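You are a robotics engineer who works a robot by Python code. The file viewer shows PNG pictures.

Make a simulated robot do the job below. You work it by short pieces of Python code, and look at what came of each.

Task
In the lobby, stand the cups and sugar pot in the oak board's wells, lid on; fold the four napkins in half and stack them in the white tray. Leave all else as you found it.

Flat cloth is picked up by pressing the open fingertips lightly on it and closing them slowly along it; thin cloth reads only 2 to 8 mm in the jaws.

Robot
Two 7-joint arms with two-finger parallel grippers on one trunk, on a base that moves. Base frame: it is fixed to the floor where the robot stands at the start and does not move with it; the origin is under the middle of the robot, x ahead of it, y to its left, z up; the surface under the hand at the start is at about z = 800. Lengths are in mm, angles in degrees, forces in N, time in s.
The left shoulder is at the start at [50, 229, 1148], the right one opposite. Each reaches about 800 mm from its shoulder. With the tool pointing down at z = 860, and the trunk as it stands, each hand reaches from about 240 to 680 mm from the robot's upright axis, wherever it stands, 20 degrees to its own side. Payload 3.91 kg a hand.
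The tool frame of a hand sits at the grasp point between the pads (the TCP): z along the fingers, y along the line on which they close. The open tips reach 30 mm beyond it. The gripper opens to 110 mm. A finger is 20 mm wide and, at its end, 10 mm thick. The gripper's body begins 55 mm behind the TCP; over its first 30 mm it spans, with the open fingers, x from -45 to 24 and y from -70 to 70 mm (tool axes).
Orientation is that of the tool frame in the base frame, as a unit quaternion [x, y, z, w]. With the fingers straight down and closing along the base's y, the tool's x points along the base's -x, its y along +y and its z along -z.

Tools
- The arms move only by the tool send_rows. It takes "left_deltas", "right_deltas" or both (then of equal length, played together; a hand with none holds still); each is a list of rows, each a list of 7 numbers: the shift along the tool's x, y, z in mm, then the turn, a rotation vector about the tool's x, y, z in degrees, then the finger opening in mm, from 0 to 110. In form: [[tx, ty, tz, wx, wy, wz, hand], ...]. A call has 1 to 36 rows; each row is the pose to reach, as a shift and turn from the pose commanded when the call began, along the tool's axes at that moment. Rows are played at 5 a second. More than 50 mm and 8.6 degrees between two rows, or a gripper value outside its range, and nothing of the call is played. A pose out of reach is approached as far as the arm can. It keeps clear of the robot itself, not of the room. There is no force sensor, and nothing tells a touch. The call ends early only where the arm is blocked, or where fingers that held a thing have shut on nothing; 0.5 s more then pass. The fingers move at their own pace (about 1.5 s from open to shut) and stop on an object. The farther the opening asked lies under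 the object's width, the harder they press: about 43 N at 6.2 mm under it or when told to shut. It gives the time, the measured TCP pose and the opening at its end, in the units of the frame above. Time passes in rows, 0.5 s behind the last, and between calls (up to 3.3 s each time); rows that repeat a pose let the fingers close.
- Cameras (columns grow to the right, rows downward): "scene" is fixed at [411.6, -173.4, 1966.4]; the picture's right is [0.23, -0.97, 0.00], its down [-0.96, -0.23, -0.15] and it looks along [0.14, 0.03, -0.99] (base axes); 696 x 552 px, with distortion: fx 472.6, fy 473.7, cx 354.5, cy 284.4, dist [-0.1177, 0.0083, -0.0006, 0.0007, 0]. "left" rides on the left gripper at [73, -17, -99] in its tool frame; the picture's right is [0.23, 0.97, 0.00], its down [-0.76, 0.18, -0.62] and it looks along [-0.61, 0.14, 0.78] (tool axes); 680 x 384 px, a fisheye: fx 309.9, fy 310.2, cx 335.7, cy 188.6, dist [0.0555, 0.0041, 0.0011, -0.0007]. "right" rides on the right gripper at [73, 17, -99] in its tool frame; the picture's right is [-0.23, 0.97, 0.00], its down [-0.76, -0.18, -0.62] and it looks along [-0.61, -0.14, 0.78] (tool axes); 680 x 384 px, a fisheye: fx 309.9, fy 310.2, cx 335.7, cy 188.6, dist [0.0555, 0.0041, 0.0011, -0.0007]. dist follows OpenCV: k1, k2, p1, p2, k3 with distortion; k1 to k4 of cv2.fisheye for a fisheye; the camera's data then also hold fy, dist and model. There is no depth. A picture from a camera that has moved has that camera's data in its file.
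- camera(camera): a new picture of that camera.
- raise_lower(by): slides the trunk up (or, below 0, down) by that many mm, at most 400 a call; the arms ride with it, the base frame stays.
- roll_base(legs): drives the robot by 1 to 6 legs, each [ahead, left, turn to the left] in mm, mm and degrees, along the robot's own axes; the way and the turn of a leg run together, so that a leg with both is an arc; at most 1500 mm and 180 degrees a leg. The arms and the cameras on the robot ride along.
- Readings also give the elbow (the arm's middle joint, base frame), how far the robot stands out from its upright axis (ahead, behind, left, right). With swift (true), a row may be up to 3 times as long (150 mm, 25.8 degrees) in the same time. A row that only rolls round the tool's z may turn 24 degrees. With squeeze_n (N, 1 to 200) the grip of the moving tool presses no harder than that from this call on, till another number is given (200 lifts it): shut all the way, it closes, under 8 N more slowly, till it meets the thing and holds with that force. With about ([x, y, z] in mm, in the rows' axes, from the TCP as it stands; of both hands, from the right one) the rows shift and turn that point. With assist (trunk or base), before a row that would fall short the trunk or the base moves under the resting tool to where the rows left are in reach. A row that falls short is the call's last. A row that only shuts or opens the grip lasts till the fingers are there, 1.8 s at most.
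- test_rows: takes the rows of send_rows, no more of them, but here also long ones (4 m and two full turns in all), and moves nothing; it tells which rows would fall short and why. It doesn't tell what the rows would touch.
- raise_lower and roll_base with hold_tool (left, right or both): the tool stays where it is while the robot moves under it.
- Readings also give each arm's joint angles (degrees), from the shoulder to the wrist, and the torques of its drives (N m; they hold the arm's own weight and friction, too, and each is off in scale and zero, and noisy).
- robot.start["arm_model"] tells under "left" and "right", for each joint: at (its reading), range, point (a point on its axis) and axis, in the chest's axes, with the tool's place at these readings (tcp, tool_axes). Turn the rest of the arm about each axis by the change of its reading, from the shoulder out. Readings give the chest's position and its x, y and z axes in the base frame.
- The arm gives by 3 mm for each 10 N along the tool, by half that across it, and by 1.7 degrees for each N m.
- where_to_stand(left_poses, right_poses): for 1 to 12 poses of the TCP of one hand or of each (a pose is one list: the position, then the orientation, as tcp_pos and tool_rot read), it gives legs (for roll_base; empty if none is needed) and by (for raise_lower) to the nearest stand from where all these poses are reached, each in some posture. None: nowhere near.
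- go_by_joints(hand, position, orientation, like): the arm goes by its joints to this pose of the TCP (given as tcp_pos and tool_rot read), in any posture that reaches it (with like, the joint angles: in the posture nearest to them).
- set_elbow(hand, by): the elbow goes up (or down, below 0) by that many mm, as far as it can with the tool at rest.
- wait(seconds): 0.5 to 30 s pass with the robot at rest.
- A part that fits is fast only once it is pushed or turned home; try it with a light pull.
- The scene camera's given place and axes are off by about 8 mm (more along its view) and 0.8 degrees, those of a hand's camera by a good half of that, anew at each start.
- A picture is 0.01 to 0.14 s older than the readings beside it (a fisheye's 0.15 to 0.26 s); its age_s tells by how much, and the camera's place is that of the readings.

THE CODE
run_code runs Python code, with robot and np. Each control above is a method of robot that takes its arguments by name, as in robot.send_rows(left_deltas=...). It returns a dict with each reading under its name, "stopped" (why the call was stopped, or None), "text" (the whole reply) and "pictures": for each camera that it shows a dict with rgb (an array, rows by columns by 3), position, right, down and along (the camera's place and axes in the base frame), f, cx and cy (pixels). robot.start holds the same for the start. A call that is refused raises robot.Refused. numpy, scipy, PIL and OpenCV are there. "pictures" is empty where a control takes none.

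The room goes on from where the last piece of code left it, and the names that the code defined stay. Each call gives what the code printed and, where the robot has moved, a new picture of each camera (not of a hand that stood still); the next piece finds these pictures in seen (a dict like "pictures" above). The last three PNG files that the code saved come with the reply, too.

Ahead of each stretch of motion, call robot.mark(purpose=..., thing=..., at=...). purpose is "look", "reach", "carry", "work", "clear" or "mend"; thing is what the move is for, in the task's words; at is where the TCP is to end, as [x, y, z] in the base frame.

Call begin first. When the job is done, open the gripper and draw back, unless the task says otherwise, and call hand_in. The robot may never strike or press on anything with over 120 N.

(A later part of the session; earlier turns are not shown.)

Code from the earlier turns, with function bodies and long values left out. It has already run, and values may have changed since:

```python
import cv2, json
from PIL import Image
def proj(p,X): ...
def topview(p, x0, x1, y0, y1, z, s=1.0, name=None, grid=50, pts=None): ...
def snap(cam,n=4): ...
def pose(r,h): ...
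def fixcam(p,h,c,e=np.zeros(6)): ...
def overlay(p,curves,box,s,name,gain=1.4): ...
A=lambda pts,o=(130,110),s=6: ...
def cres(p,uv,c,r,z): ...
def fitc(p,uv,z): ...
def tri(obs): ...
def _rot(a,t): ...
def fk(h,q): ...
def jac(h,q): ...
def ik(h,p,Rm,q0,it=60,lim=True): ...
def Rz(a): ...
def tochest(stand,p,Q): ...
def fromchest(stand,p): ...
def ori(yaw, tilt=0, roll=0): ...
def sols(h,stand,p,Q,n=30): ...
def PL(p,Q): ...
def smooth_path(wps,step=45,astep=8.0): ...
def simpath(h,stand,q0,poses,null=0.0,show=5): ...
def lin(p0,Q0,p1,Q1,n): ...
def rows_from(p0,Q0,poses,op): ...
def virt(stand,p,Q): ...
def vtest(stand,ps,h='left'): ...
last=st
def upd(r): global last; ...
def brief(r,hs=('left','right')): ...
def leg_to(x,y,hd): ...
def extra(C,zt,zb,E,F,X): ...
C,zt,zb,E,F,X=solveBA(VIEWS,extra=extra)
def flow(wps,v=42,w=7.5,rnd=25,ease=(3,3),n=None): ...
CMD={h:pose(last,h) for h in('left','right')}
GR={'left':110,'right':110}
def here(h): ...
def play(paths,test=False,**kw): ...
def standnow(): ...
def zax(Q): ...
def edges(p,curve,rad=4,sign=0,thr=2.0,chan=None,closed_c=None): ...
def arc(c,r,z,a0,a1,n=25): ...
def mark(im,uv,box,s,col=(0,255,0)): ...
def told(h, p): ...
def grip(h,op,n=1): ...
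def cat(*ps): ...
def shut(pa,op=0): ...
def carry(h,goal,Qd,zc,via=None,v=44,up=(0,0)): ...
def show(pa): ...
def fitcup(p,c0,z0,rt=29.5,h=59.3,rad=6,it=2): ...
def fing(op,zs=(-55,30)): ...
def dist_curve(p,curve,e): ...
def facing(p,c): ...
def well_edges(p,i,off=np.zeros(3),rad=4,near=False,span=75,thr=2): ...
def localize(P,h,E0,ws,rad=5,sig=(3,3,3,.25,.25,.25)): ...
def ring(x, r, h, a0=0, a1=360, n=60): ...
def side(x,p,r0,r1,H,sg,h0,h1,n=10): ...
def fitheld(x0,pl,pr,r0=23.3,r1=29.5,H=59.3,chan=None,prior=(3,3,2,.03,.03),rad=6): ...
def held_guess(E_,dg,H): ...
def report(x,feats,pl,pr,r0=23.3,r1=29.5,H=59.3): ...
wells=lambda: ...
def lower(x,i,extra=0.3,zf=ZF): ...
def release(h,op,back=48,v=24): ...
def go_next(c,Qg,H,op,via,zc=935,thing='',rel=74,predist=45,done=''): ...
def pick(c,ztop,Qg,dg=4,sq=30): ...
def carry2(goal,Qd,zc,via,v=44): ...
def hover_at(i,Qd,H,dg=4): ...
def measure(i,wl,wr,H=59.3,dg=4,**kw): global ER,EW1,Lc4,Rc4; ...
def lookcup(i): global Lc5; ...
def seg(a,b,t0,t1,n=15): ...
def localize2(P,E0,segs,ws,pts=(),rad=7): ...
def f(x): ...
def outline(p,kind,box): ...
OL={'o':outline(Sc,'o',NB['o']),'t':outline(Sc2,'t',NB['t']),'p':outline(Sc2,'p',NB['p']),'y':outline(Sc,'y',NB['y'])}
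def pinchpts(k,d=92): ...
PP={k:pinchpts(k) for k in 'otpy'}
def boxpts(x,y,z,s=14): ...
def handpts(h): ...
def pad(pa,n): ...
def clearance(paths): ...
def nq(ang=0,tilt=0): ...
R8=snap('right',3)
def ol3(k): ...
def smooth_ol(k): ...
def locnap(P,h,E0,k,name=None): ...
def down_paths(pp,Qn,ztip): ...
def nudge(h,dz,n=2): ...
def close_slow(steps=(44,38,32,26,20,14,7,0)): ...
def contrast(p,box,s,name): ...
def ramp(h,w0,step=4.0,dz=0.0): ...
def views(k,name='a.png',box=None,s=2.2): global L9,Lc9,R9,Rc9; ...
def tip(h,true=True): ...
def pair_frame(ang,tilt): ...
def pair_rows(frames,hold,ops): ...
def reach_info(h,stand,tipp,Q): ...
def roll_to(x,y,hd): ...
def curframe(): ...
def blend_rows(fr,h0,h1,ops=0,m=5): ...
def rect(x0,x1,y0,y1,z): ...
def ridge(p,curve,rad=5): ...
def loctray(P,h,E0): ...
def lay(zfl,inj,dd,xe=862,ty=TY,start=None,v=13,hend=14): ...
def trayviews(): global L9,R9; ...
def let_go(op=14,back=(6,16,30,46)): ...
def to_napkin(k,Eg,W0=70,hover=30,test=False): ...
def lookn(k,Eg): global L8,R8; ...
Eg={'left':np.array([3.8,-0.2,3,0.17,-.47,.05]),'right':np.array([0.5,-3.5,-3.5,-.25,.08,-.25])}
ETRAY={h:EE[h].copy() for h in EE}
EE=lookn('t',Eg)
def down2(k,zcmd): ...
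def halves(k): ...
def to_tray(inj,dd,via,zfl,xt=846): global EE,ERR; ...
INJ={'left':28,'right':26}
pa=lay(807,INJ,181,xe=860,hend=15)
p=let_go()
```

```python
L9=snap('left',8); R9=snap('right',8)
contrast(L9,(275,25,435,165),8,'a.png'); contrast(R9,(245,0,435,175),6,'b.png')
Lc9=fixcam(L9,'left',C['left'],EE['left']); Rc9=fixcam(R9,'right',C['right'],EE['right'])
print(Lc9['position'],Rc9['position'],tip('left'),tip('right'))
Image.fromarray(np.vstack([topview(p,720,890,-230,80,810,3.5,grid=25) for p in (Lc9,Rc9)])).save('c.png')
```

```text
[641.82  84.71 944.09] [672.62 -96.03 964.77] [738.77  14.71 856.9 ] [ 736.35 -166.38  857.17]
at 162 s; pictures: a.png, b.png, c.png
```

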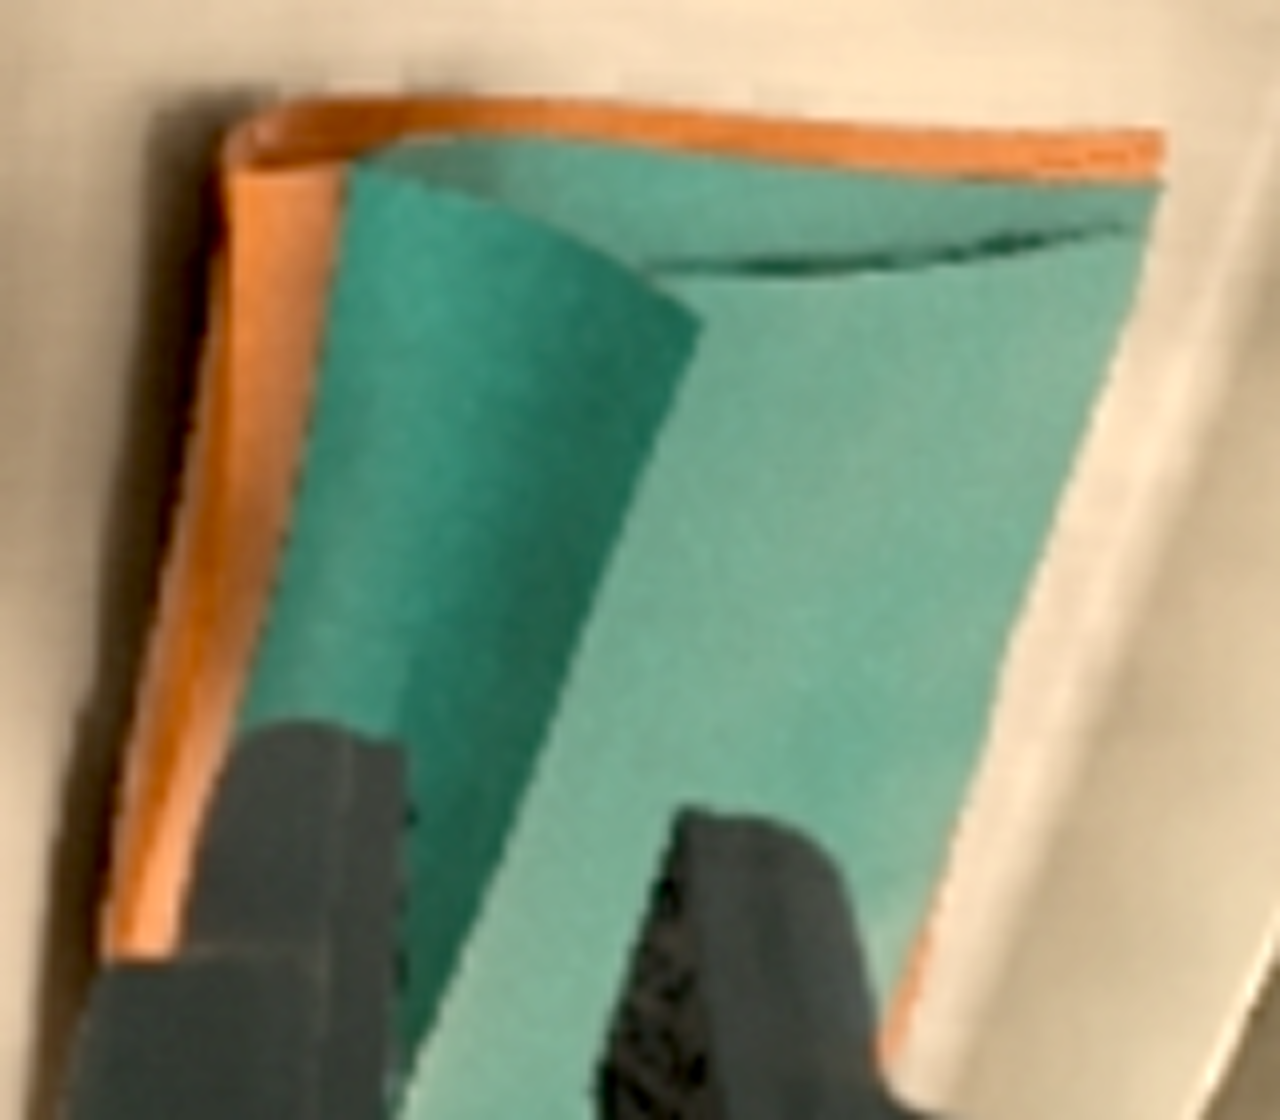

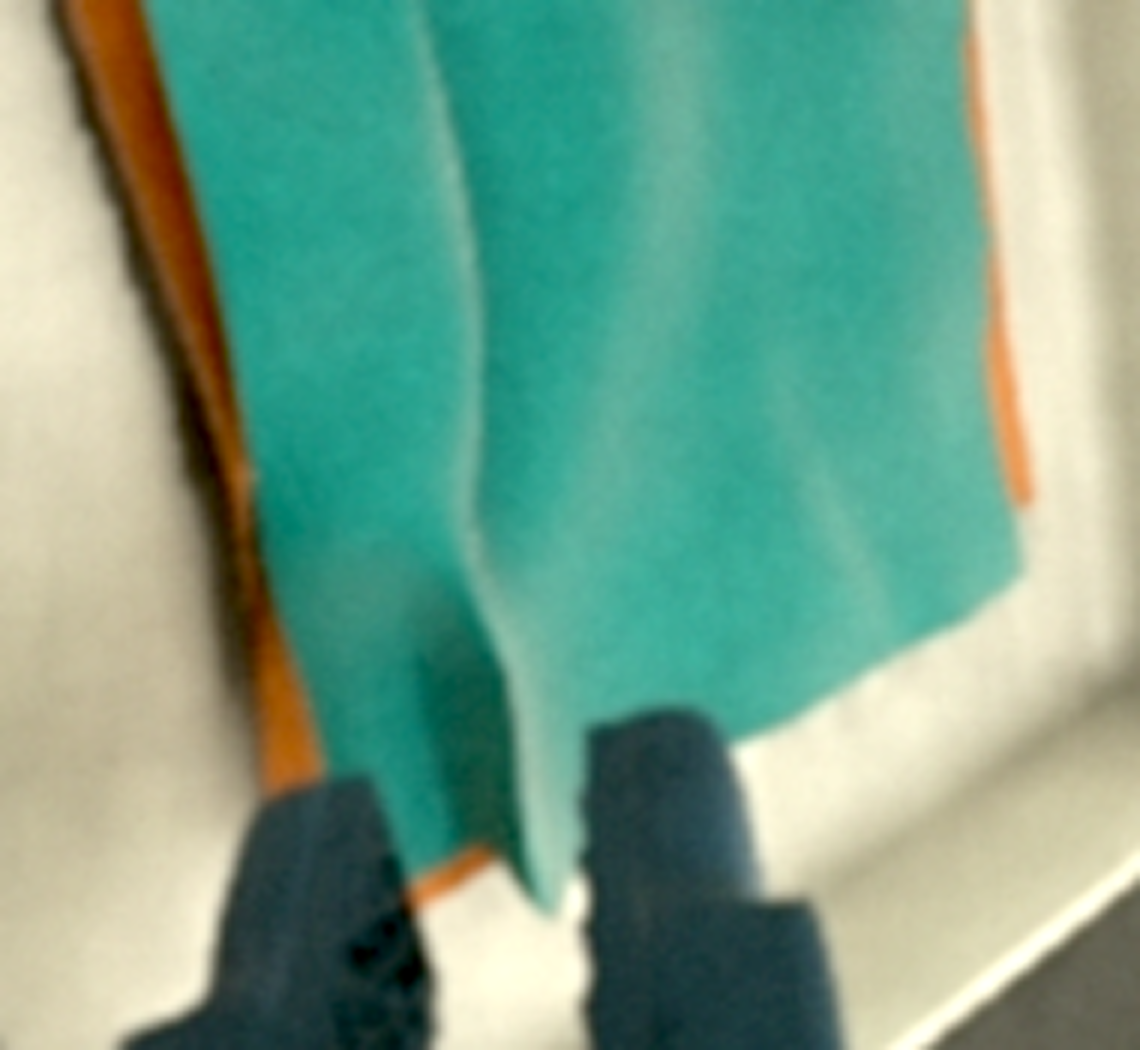

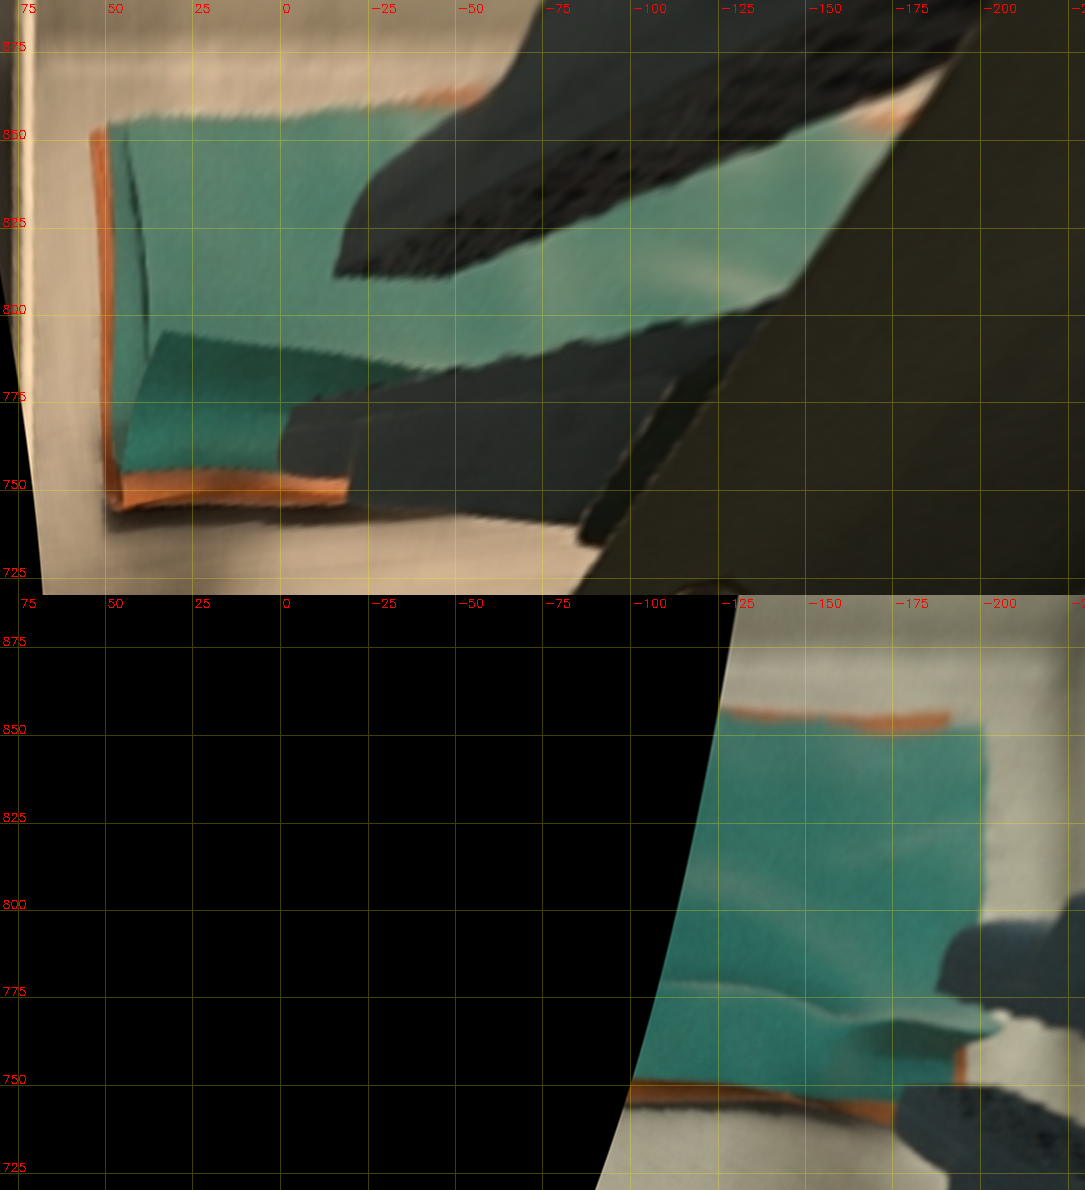

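```python
ERR={h:pose(last,h)[0]-CMD[h][0] for h in EE}
def stroke(K,ys,v=14):
    c0,F0,h0=curframe(); cy=(ys['left']+ys['right'])/2
    wp=[(c0,F0,0)]+[(np.array([x+17*np.cos(np.radians(t)),cy,z+17*np.sin(np.radians(t))]),pair_frame(0,t),0) for x,z,t in K]
    fr,_=flow(wp,v=v,ease=(2,2),rnd=6); out={}
    for h in ys:
        ps=[]
        for i,(c,F_) in enumerate(fr):
            w=min(1,(i+1)/4); off=np.array([0,ys[h]-cy,0])*w+F_.apply(h0[h])*(1-w); Q=F_*ori(-90)
            ps.append((c+off-30*zax(Q)-EE[h][:3]-ERR[h],Q))
        out[h]=(ps,[GR[h]]*len(ps))
    return out,fr
pa,fr=stroke([(775,852,34),(803,836,30),(800,818,30),(770,818.5,32),(734,817,36),(724,832,38),(722,848,40)],{'left':12,'right':-163})
for c,F_ in fr:
    t=np.arcsin(F_.apply([0,0,-1])[0]); print(np.round([c[0]-17*np.cos(t),c[2]-17*np.sin(t),np.degrees(t)],1))
print(np.round(clearance(pa),1)); play(pa,test=True)
```

```text
[729.  846.6  39.4]
[737.9 847.7  38.4]
[751.2 849.2  36.8]
[764.6 850.7  35.2]
[777.4 849.8  33.6]
[789.1 843.9  32. ]
[799.4 836.7  30.5]
[800.9 825.6  30. ]
[793.4 818.6  30.4]
[780.2 818.3  31.3]
[766.7 818.3  32.4]
[753.2 817.8  33.9]
[740.  817.7  35.4]
[729.9 823.6  36.8]
[724.2 835.   38.4]
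[722.6 843.6  39.5]
[722. 848.  40.]
[32 30 29 27 27 27 27 27 27 27 27 27 27 27 27 27 27]
17 rows: every row is in reach
at 162 s; pictures: scene
```

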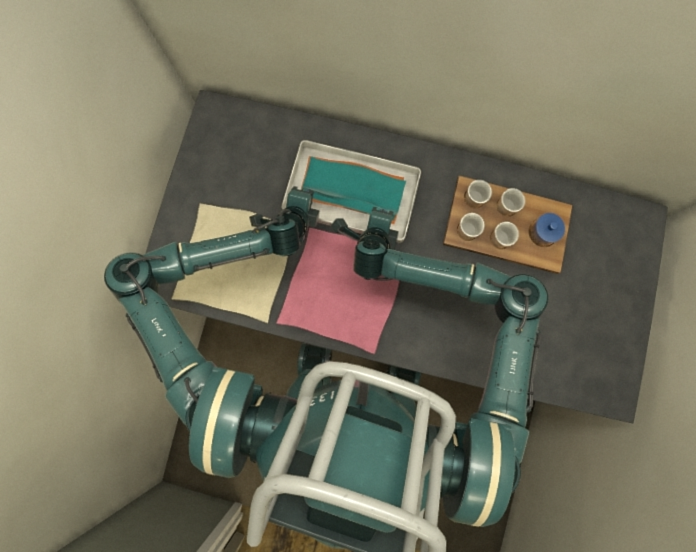

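```python
pa,fr=stroke([(775,852,34),(803,836,30),(800,818,30),(770,818.5,32),(732,817,36),(723,832,38),(722,848,40)],{'left':14,'right':-166})
robot.mark(purpose='work',thing='teal napkin (smooth its fold flat)',at=[712.,14.,880.])
r=play(pa); trayviews()
contrast(snap('left',4),(245,25,435,185),6,'a.png'); contrast(snap('right',4),(225,0,435,185),5,'b.png')
```

```text
left err [ 1.2 -0.5 -0.6] [0.08 0.23 0.03]
right err [-0.9 -0.2 -0.4] [ 0.12 -0.02  0.13]
t 166.1 stopped None base [210.6, -218.4, 3.2] chest [209.5, -216.5, 1147.4] out [550.0, 300.0, 520.0, 320.0]
left [713.3, 14.4, 878.7] [0.665, 0.665, 0.241, 0.24] open 14.4 
  q [74.6, 52.2, -95.1, 113.8, 35.1, -62.2, -16.0] elbow [430.1, 258.9, 1090.8] 
  tau [11.54, 1.32, 5.63, 1.5, -0.52, 0.07, -0.06]
right [713.5, -163.1, 886.4] [0.664, 0.665, 0.243, 0.241] open 14.4 
  q [78.1, 10.2, -98.0, 95.7, -143.0, 83.7, 6.1] elbow [575.9, -460.0, 1081.1] 
  tau [13.42, -1.09, 7.07, 0.52, -0.61, 0.06, 0.06]
at 166 s; pictures: scene, left, c.png, a.png, b.png
```

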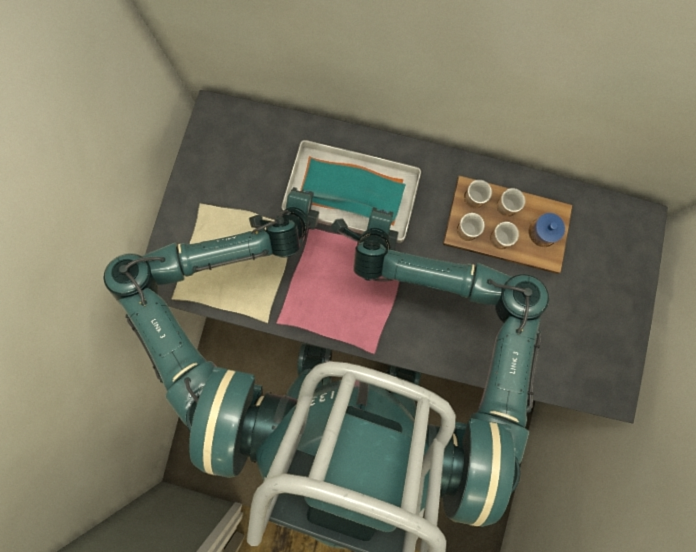

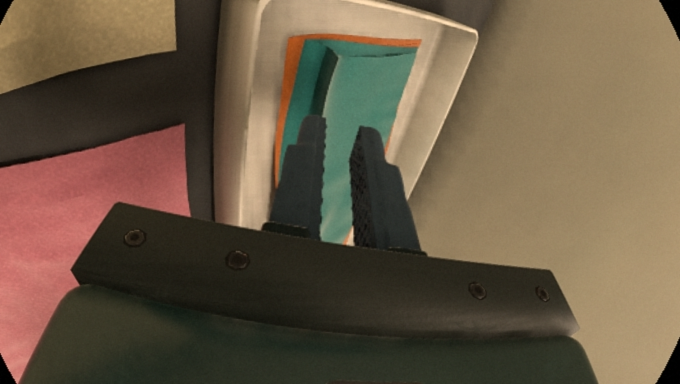

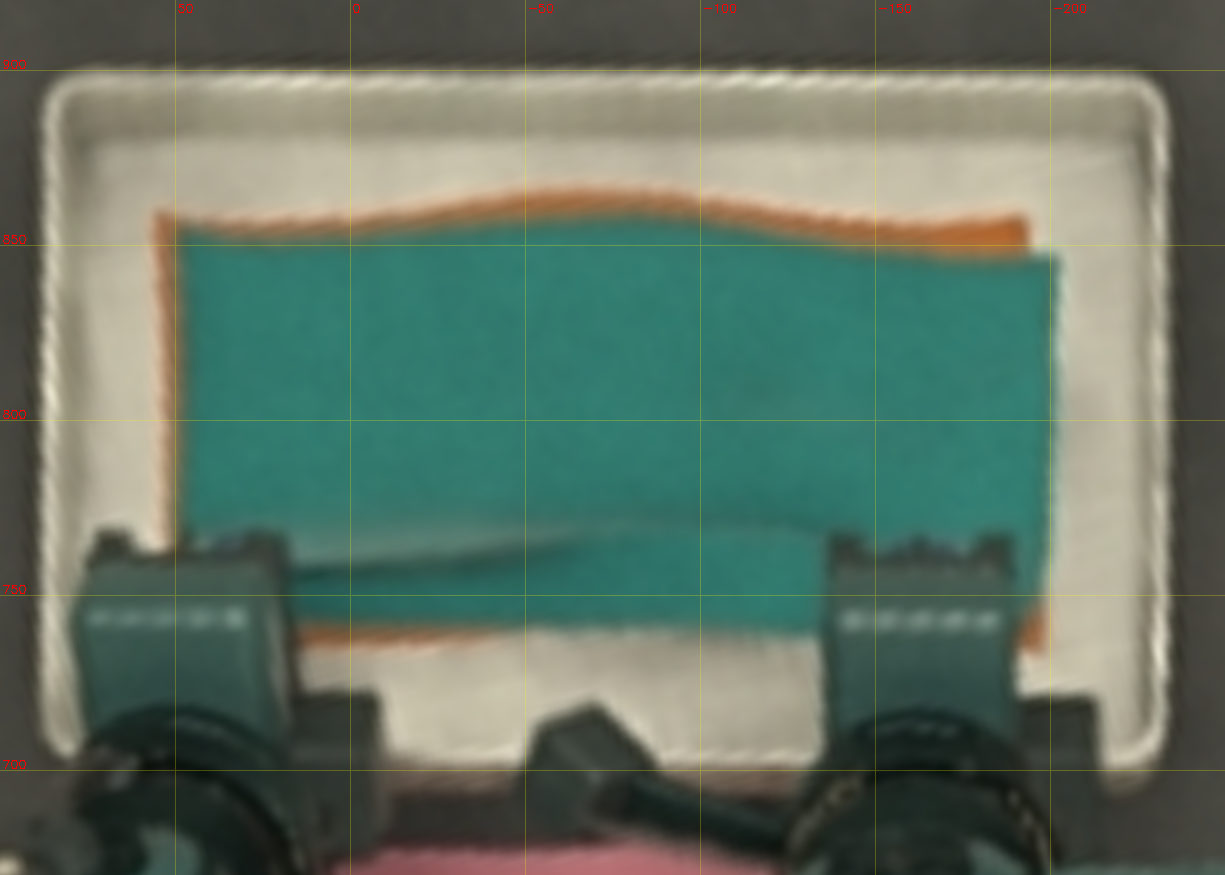

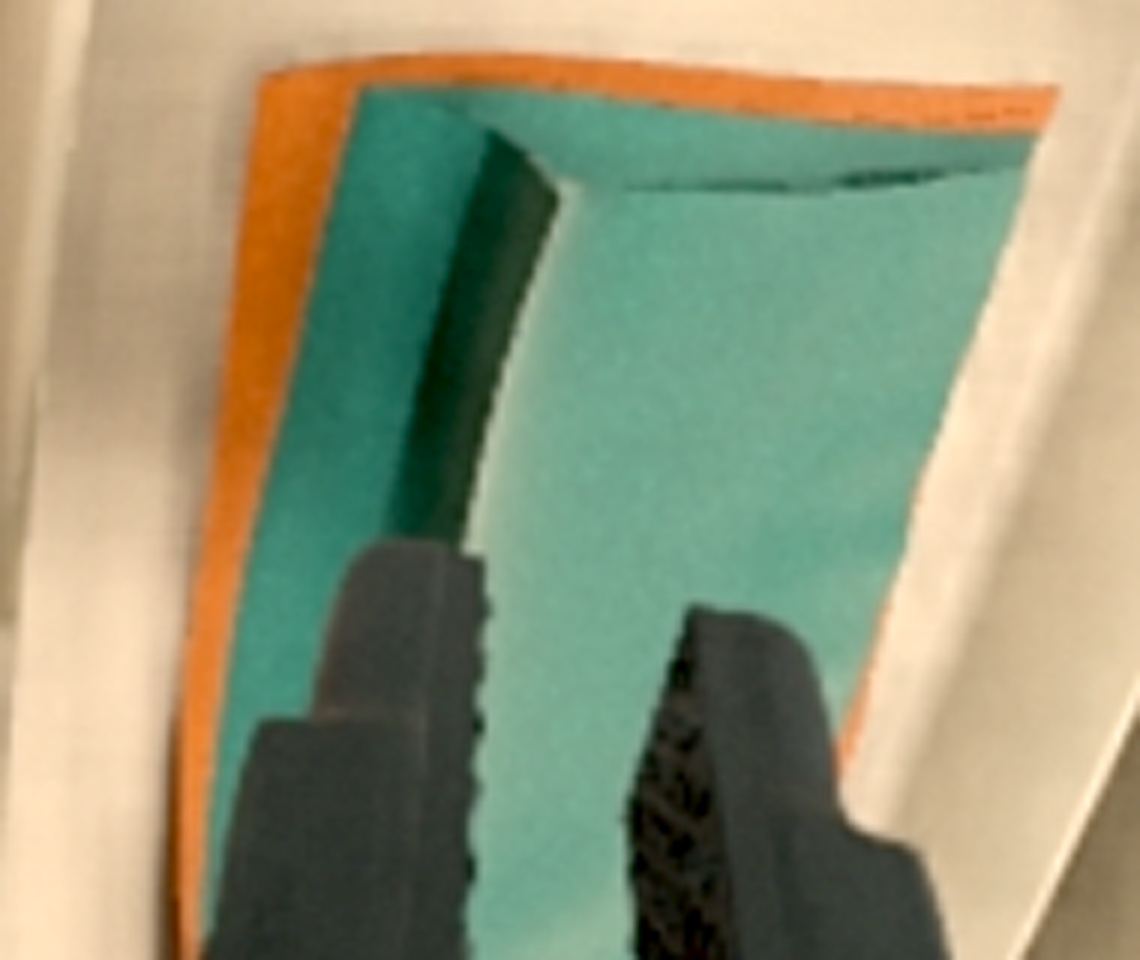

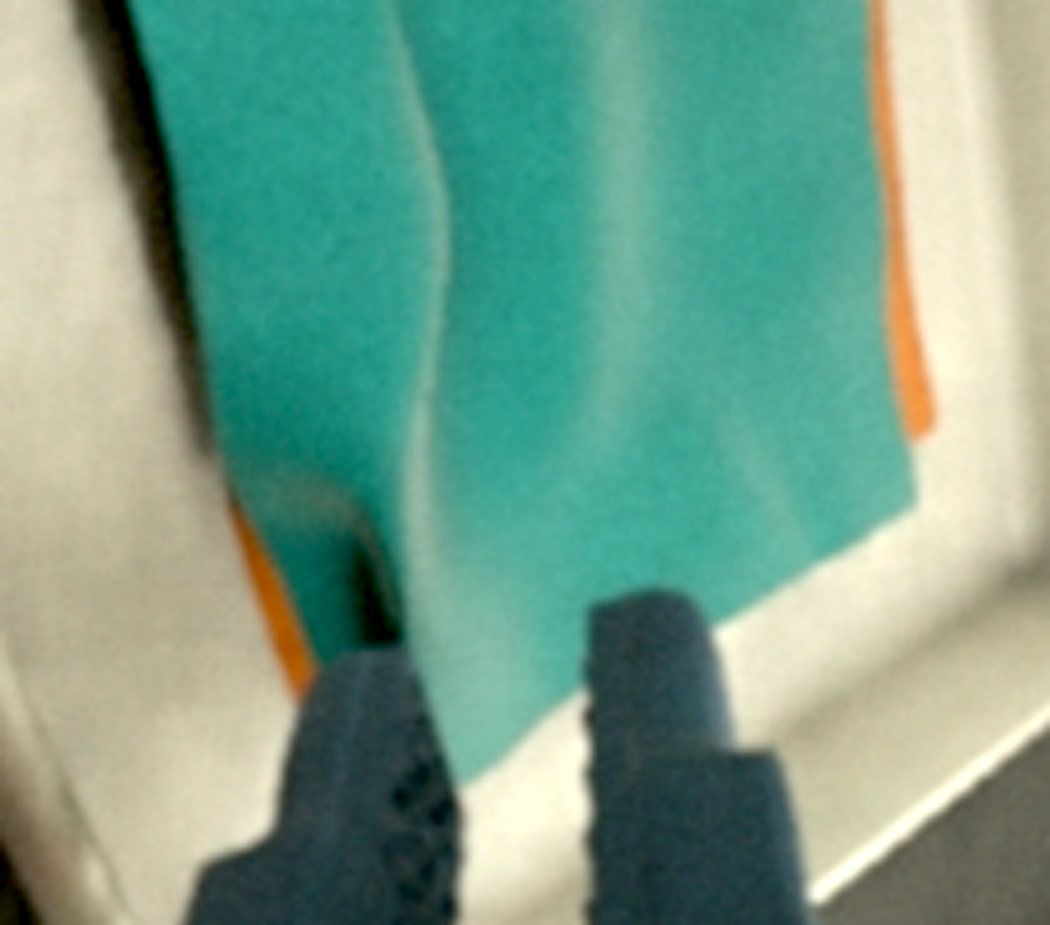

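```python
L9=snap('left',6); R9=snap('right',6); S9=snap('scene',6)
Lc9=fixcam(L9,'left',C['left'],EE['left']); Rc9=fixcam(R9,'right',C['right'],EE['right']); Sc9=fixcam(S9,'scene',C['scene'])
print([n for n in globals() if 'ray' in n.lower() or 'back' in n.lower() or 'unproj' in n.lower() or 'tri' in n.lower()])
from scipy.optimize import least_squares
def onplane(p,uv,axis,val,g=(780,0,810)):
    idx=[i for i in range(3) if i!=axis]
    def f(a):
        X=np.zeros(3); X[idx]=a; X[axis]=val; return proj(p,X[None])[0]-uv
    s=least_squares(f,np.array(g,float)[idx]); X=np.zeros(3); X[idx]=s.x; X[axis]=val; return X
for nm,px in dict(ofold=(262,75),fold=(360,88),valley=(492,130),ridge=(560,195),topmid=(830,192),topfar=(1025,168),botfar=(1040,133),ofar=(1058,88)).items():
    uv=(np.array(px)+.5)/6-.5+[245,25]
    print(nm,[onplane(Lc9,uv,2,z).round(1).tolist() for z in(806,812,818,824,830)])
Image.fromarray(np.vstack([topview(p,720,890,-230,80,812,3.5,grid=25) for p in (Lc9,Sc9)])).save('c.png')
```

```text
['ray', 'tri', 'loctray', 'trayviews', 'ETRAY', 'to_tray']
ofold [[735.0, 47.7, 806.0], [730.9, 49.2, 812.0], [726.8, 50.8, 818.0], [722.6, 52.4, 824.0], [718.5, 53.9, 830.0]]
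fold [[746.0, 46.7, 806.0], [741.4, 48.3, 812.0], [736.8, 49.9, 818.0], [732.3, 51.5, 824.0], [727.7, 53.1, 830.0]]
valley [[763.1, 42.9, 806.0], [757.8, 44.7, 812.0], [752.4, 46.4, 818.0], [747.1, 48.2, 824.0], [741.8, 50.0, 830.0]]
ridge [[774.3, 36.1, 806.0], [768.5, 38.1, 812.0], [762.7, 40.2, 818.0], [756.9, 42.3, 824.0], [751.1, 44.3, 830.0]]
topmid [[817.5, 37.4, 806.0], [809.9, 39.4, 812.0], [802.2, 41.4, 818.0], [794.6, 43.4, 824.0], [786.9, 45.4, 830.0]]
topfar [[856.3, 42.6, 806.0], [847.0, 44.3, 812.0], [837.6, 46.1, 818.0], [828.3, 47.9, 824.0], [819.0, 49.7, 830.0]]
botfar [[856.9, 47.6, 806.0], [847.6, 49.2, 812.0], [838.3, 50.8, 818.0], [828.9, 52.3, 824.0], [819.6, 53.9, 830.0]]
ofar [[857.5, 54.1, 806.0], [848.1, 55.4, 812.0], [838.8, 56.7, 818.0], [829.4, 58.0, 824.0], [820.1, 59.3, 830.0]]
at 166 s; pictures: c.png
```

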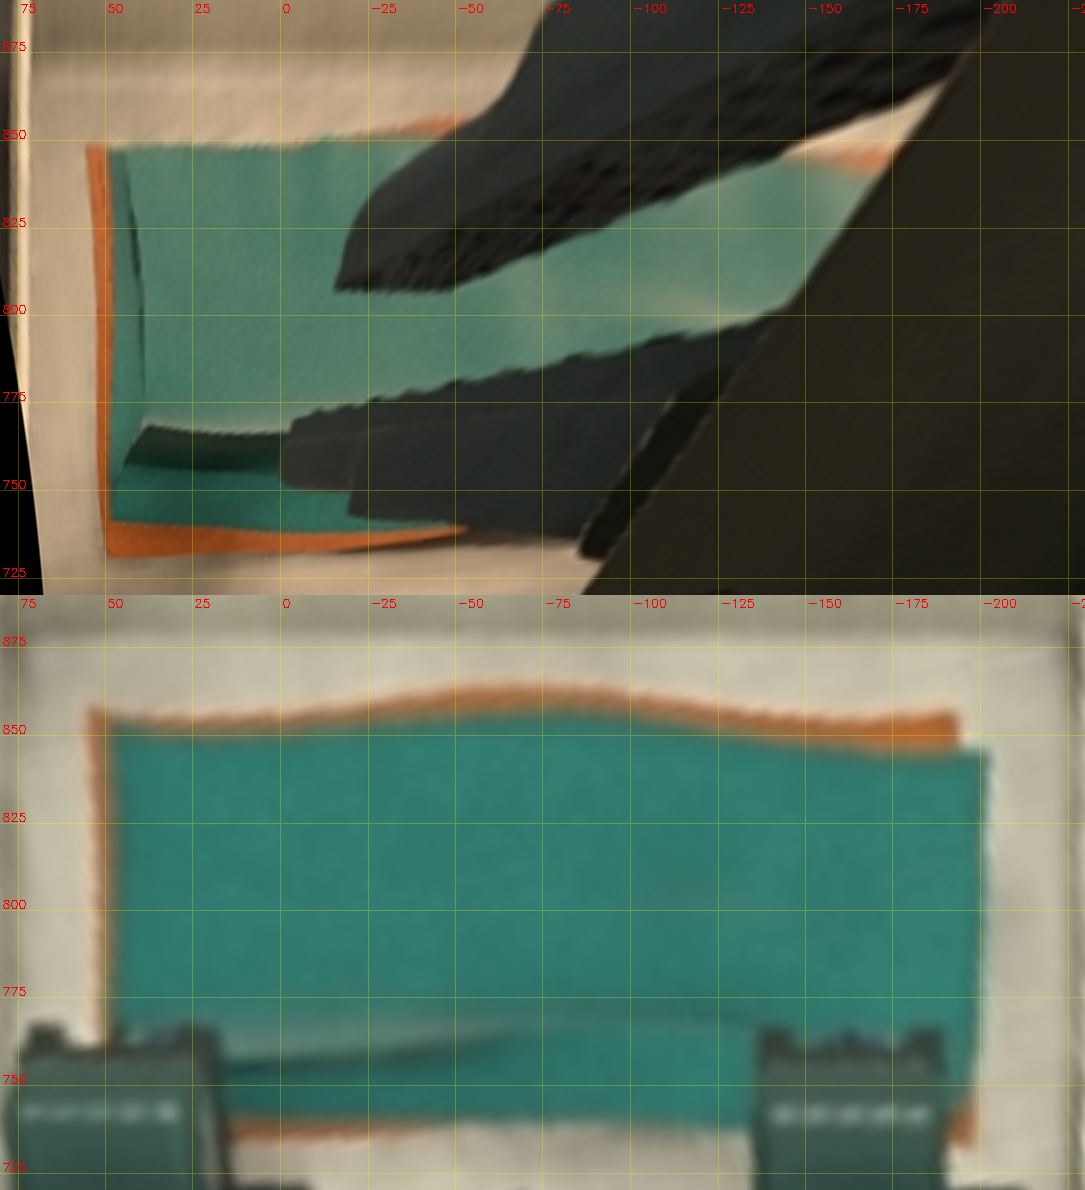

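```python
print(ETRAY,EE,Eg,PP)
Sc=fixcam(snap('scene',4),'scene',C['scene'])
topview(Sc,400,700,-260,40,zt+2,3,'a.png',grid=50,pts=np.vstack([OL['p'][::25][:,:2],PP['p'][0]['left'],PP['p'][0]['right']]))
Egp={h:(Eg[h]+ETRAY[h])/2 for h in Eg}
ERR={h:pose(last,h)[0]-CMD[h][0] for h in EE}
to_napkin('p',Egp,test=True)
```

```text
{'left': array([ 2.91, -0.22,  3.3 ,  0.17, -0.47,  0.05]), 'right': array([ 2.  , -2.86, -4.22, -0.22,  0.07, -0.2 ])} {'left': array([ 2.91, -0.22,  3.3 ,  0.17, -0.47,  0.05]), 'right': array([ 2.  , -2.86, -4.22, -0.22,  0.07, -0.2 ])} {'left': array([ 3.8 , -0.2 ,  3.  ,  0.17, -0.47,  0.05]), 'right': array([ 0.5 , -3.5 , -3.5 , -0.25,  0.08, -0.25])} {'o': ({'left': array([ 553.03, -587.41]), 'right': array([ 545.18, -771.25])}, np.float64(-2.415825217214698)), 't': ({'left': array([ 549.79, -304.98]), 'right': array([ 547.85, -488.98])}, np.float64(-0.16213350886262104)), 'p': ({'left': array([554.01, -23.37]), 'right': array([ 543.54, -207.07])}, np.float64(-3.0794964249735455)), 'y': ({'left': array([548.77, 257.15]), 'right': array([549.63,  73.14])}, np.float64(0.9441306403141752))}
33
9 [[702, -164, 898], [678, -168, 908], [655, -174, 911], [632, -180, 912], [606, -188, 907], [577, -196, 896], [557, -201, 885], [547, -203, 872], [543, -204, 864]]
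9 rows: every row is in reach
0 [700.  14. 891.] [ 75.  54. -94. 118.  37. -65. -16.] [ 424.  265. 1096.] 0.0
4 [608.  -8. 900.] [ 80.  53. -91. 123.  68. -80. -23.] [ 432.  262. 1112.] 0.0
8 [549. -23. 857.] [ 74.  51. -93. 124.  73. -83. -21.] [ 437.  253. 1090.] 0.1
0 [ 702. -164.  898.] [  79.   10.  -97.   98. -141.   86.    6.] [ 576. -462. 1087.] 0.0
4 [ 606. -188.  907.] [  77.   15.  -87.  108. -115.   95.    7.] [ 572. -487. 1080.] 0.0
8 [ 543. -204.  864.] [  71.   18.  -89.  112. -109.   92.   10.] [ 560. -504. 1048.] 0.1
at 166 s; pictures: scene, a.png
```

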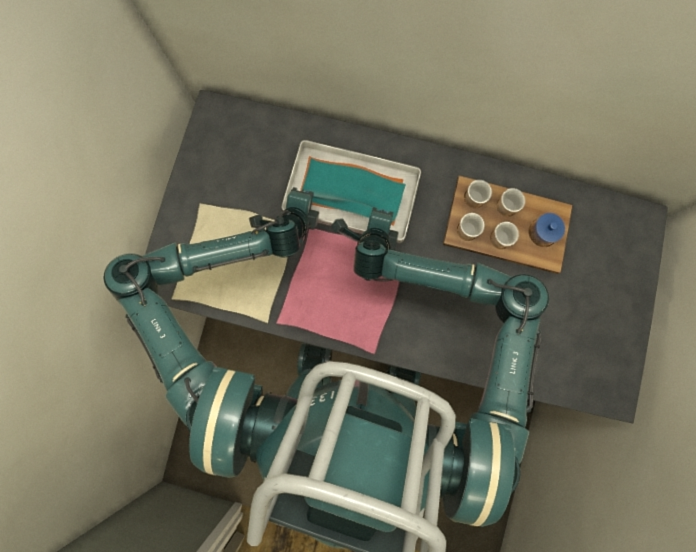

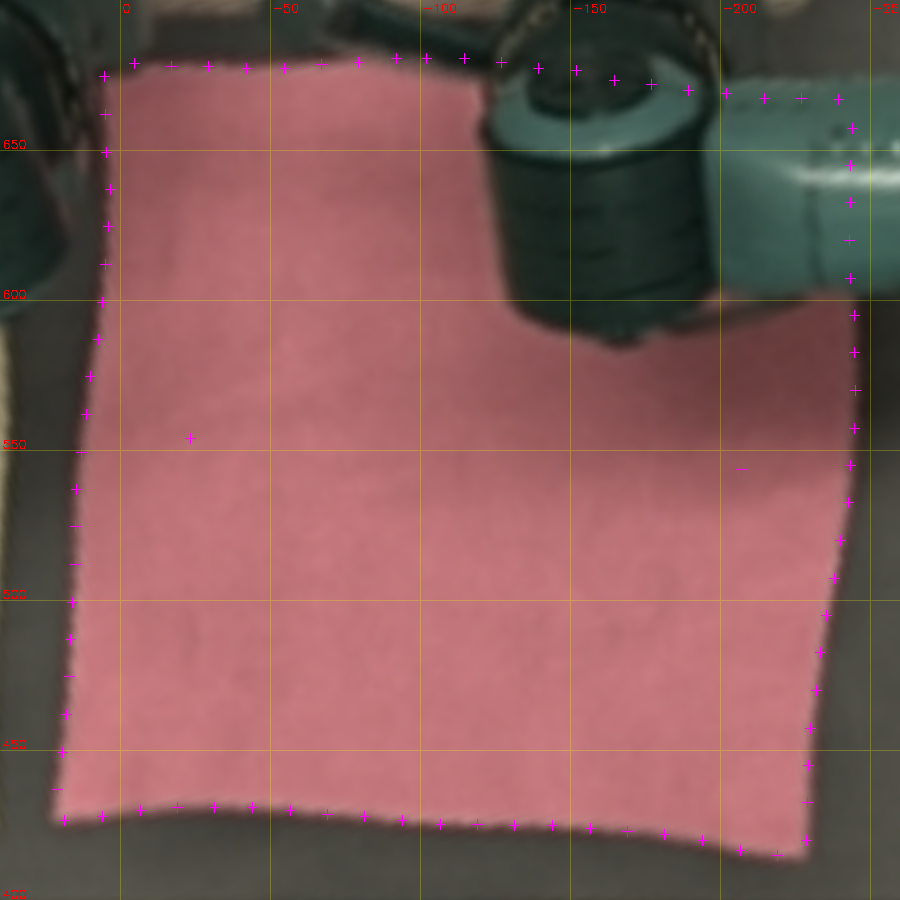

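```python
r=to_napkin('p',Egp); EE=lookn('p',Egp); print(tip('left'),tip('right'))
```

```text
33
left err [ 0.4 -0.6 -0.4] [0.   0.16 0.  ]
right err [-1.4 -0.1 -0.1] [ 0.32 -0.17  0.08]
t 168.4 stopped None base [210.6, -218.4, 3.2] chest [209.7, -216.4, 1148.7] out [410.0, 300.0, 520.0, 360.0]
left [549.8, -23.3, 856.8] [0.726, 0.688, -0.001, -0.001] open 69.6 
  q [77.6, 50.0, -97.1, 123.7, 74.2, -81.0, -21.1] elbow [441.1, 252.0, 1100.1] 
  tau [9.77, 1.06, 4.96, 1.7, 0.09, -0.07, 0.0]
right [541.8, -203.8, 864.0] [0.725, 0.688, 0.003, -0.001] open 69.6 
  q [69.2, 18.5, -87.8, 112.9, -110.1, 93.2, 9.7] elbow [557.9, -505.1, 1043.0] 
  tau [10.87, -1.51, 5.93, 1.48, -0.08, -0.1, 0.09]
left E [ 3.43  2.6   0.44  0.14 -0.41 -0.43] 116 0.4996418843878516
right E [ 0.95 -4.26 -5.6   0.82  0.1  -0.22] 68 0.5347510599374868
[553.14 -20.7  827.24] [ 542.84 -207.9   828.4 ]
at 168 s; pictures: scene, right, left, a.png, b.png
```

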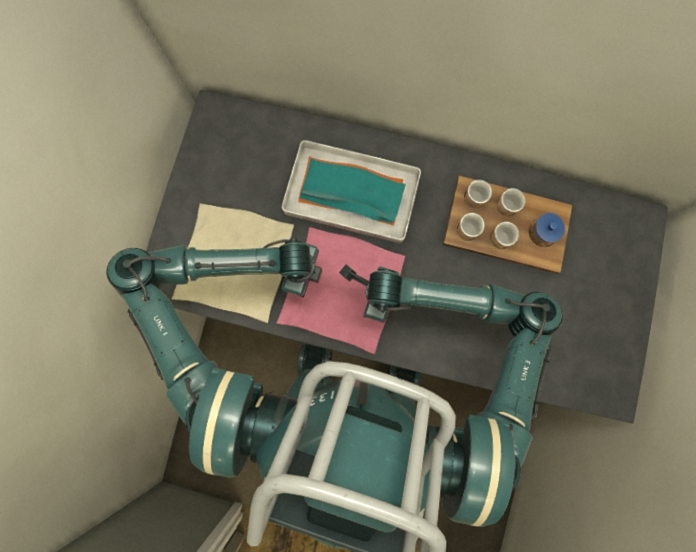

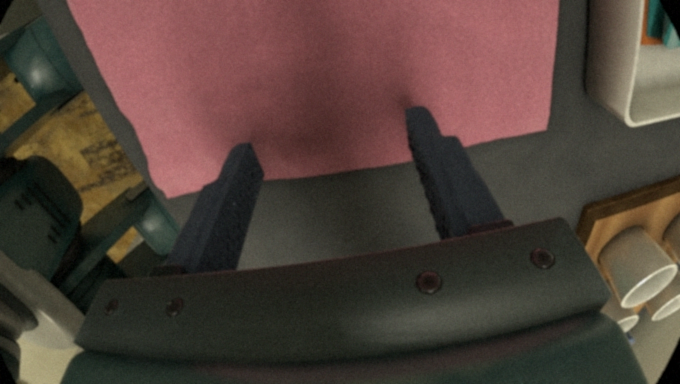

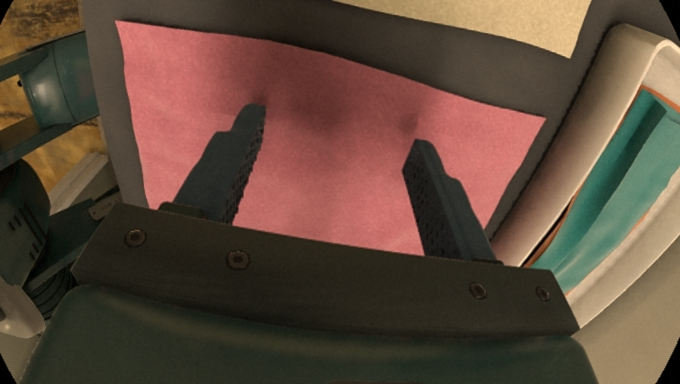

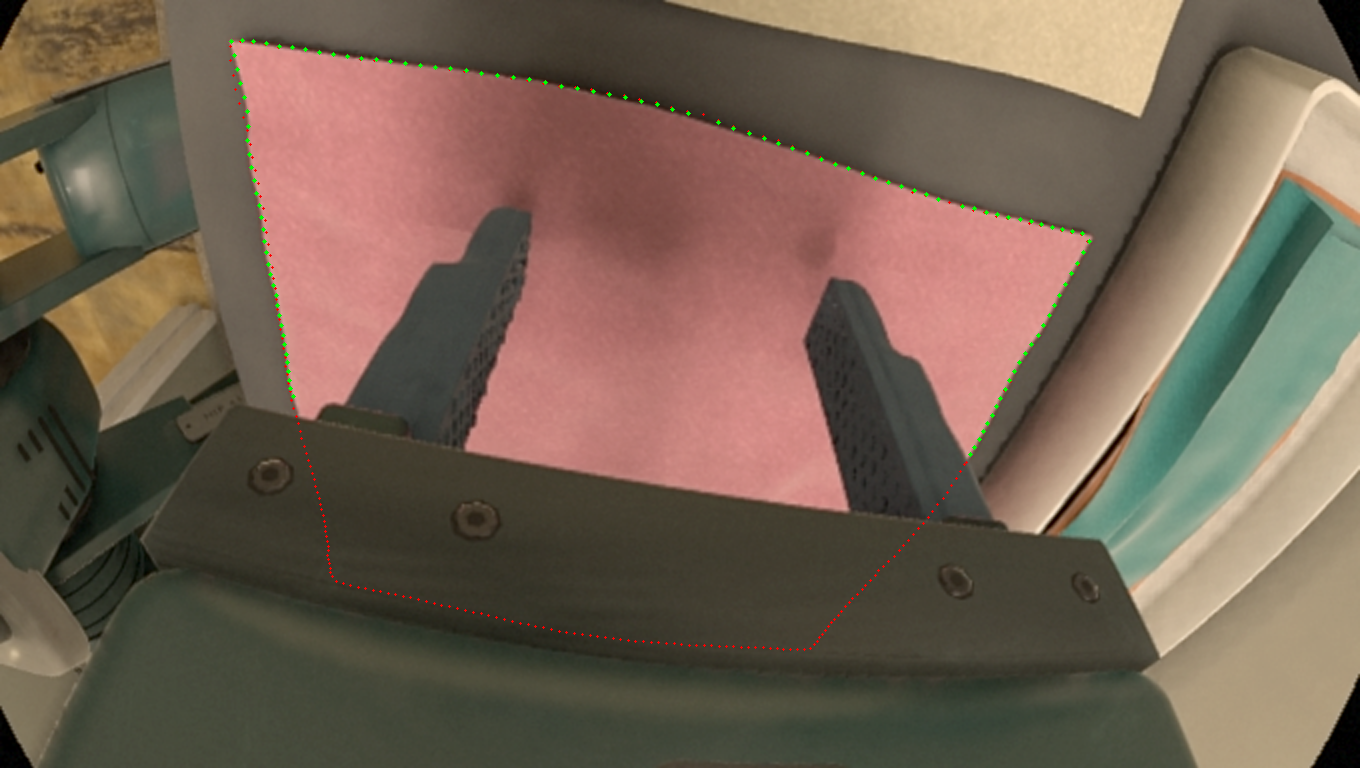

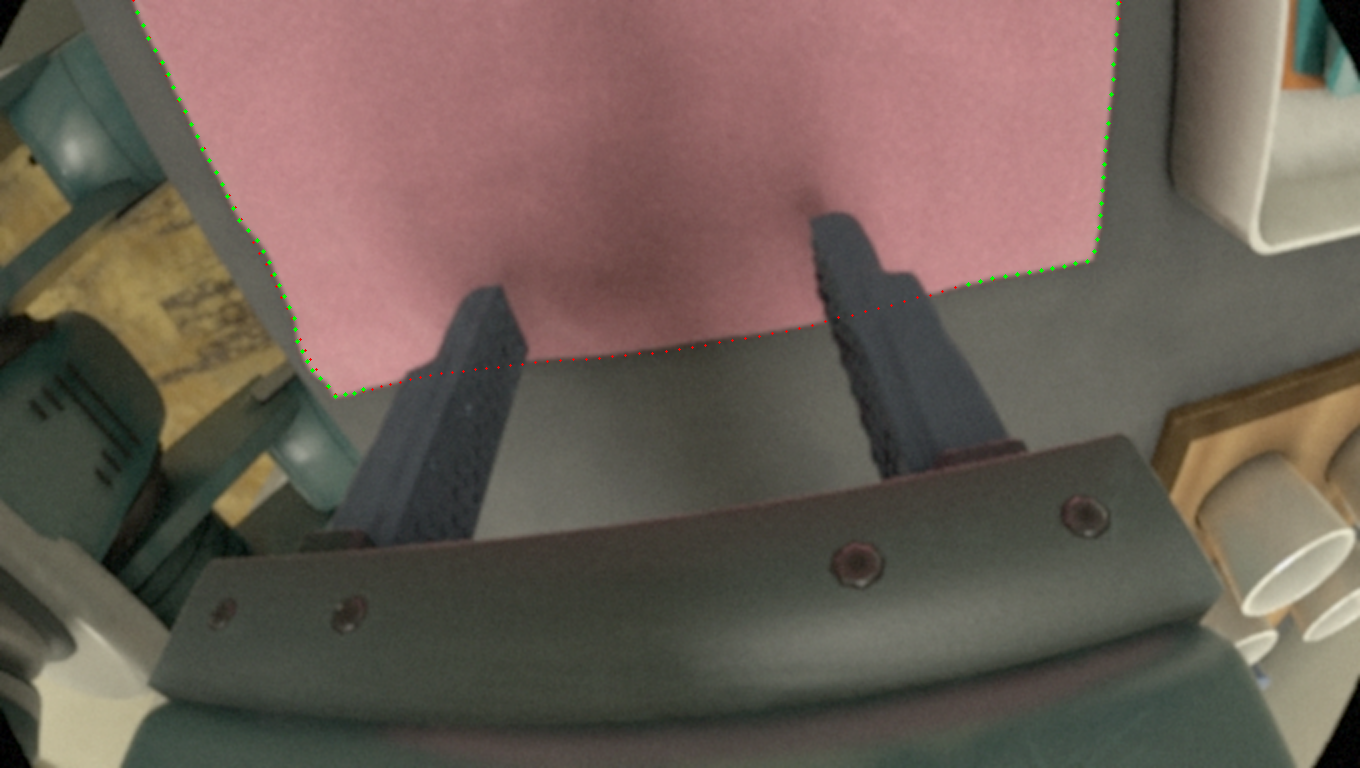

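```python
EE['right'][3]=0.3
r=play(down2('p',{'left':838,'right':830})); print(tip('left'),tip('right'))
```

```text
left err [-0.2 -0.1 -0.1] [ 0.14 -0.25  0.  ]
right err [-0.4 -0.4  3.1] [0.22 0.02 0.16]
t 169.5 stopped None base [210.5, -218.4, 3.2] chest [209.3, -216.7, 1148.9] out [410.0, 300.0, 510.0, 360.0]
left [550.0, -25.5, 837.9] [0.726, 0.688, -0.001, -0.001] open 69.6 
  q [75.4, 49.0, -98.2, 122.0, 71.6, -79.2, -20.9] elbow [442.9, 248.2, 1091.1] 
  tau [9.7, 0.71, 5.06, 2.33, -0.1, -0.05, 0.02]
right [543.6, -203.1, 833.1] [0.725, 0.689, 0.0, 0.001] open 69.6 
  q [66.7, 18.0, -90.6, 109.9, -113.5, 90.4, 8.2] elbow [553.1, -503.1, 1030.0] 
  tau [8.86, -0.66, 5.03, 0.98, -0.17, -0.34, 0.03]
[553.34 -22.9  808.34] [ 544.59 -207.41  797.5 ]
at 170 s; pictures: scene, right, left
```

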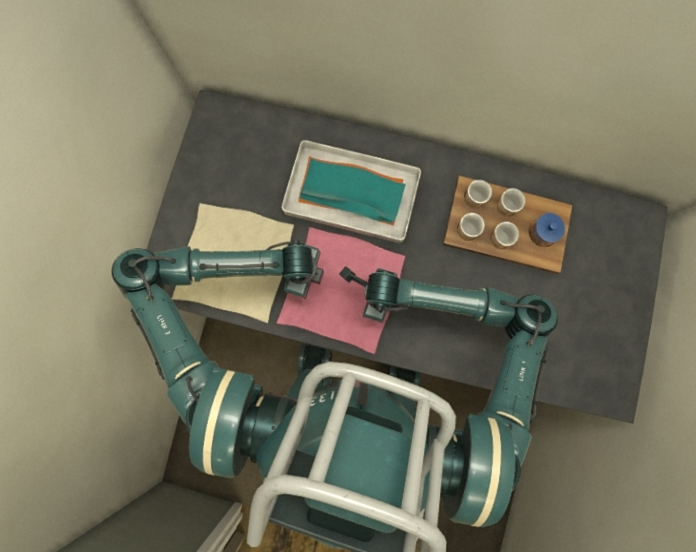

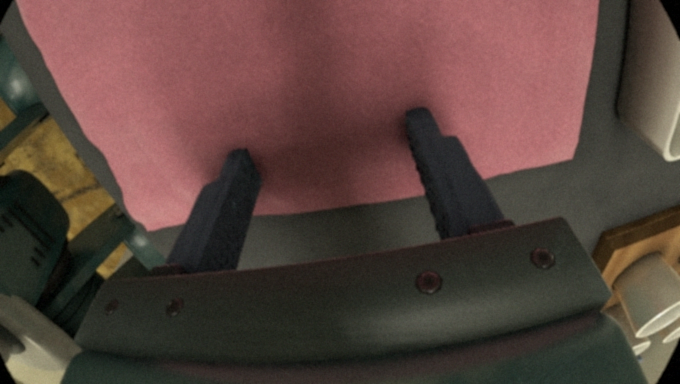

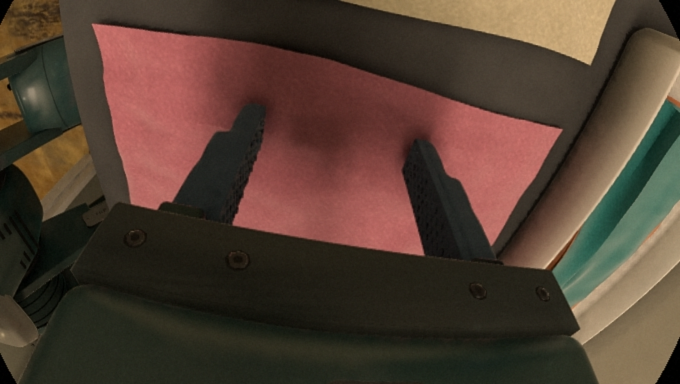

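```python
R9=snap('right',6)
def crop(p,box,s):
    x0,y0,x1,y1=box; g=p['rgb'][y0:y1,x0:x1].astype(float); g=np.clip(g/170,0,1)**0.6*255
    return cv2.resize(g.astype(np.uint8),None,fx=s,fy=s,interpolation=cv2.INTER_CUBIC)
Image.fromarray(np.vstack([np.hstack([crop(p,(205,130,285,200),7),crop(p,(385,90,465,160),7)]) for p in(R8,R9)])).save('a.png')
```

```text
at 170 s; pictures: a.png
```

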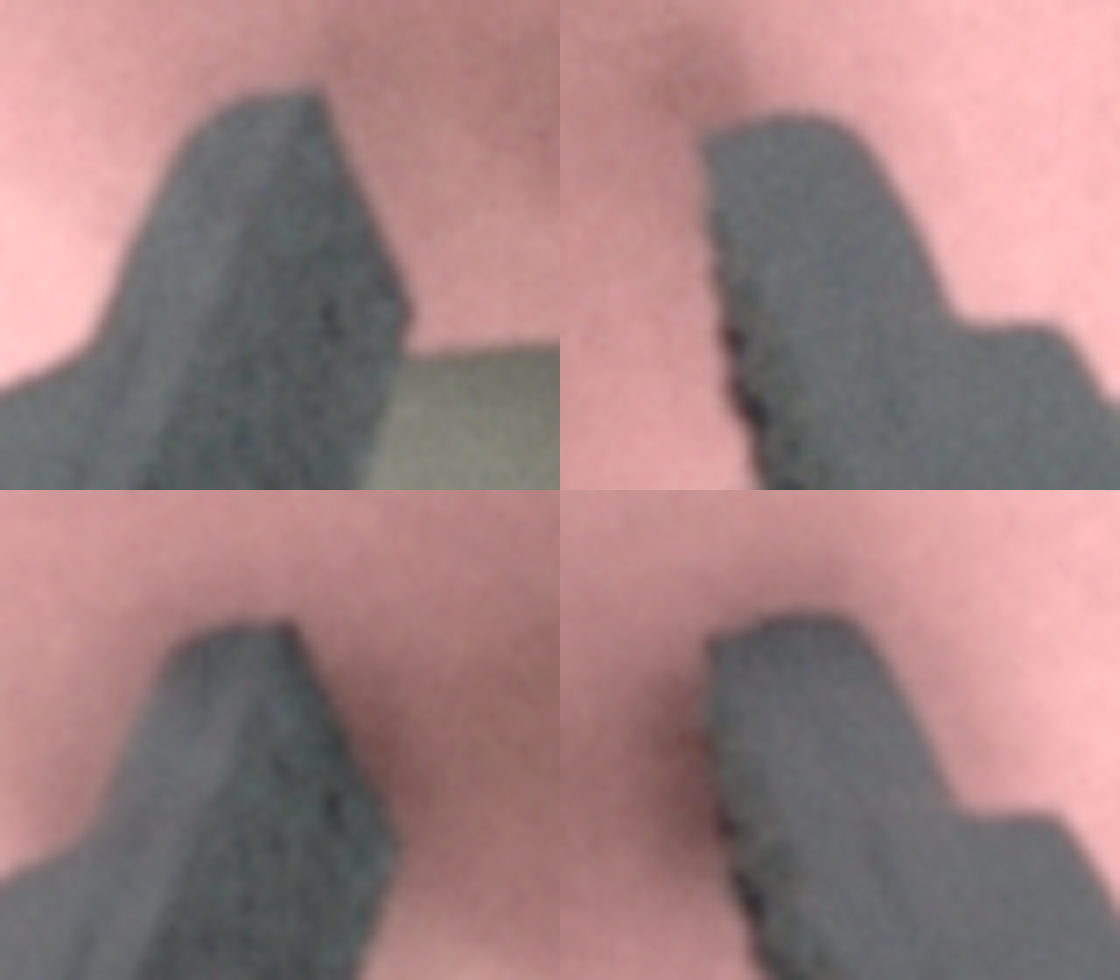

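```python
robot.mark(purpose='work',thing='pink napkin (pinch its midline to fold it)',at=[543.6,-203.1,833.])
r=play({'right':ramp('right',70,4,0)}); views('p'); halves('p'); print(tip('left'),tip('right'))
```

```text
right err [-1.3  0.   3.4] [-0.03 -0.05  0.16]
t 176.6 stopped stopped in row 16 (right hand): the held thing left the tool; the commanded pose is now the measured one base [210.6, -218.4, 3.3] chest [209.6, -216.5, 1148.5] out [410.0, 300.0, 510.0, 360.0]
right [542.7, -202.7, 833.4] [0.725, 0.689, -0.001, 0.003] open 5.4 
  q [66.8, 17.9, -90.6, 110.1, -113.5, 90.7, 8.6] elbow [553.9, -501.8, 1029.1] 
  tau [11.24, -0.44, 6.22, 1.93, 0.09, -0.12, 0.02]
left far, near [np.float64(119.5), np.float64(123.0)]
right far, near [np.float64(96.0), np.float64(96.0)]
[554.04 -23.1  808.44] [ 543.73 -207.14  797.8 ]
at 177 s; pictures: scene, right, a.png
```

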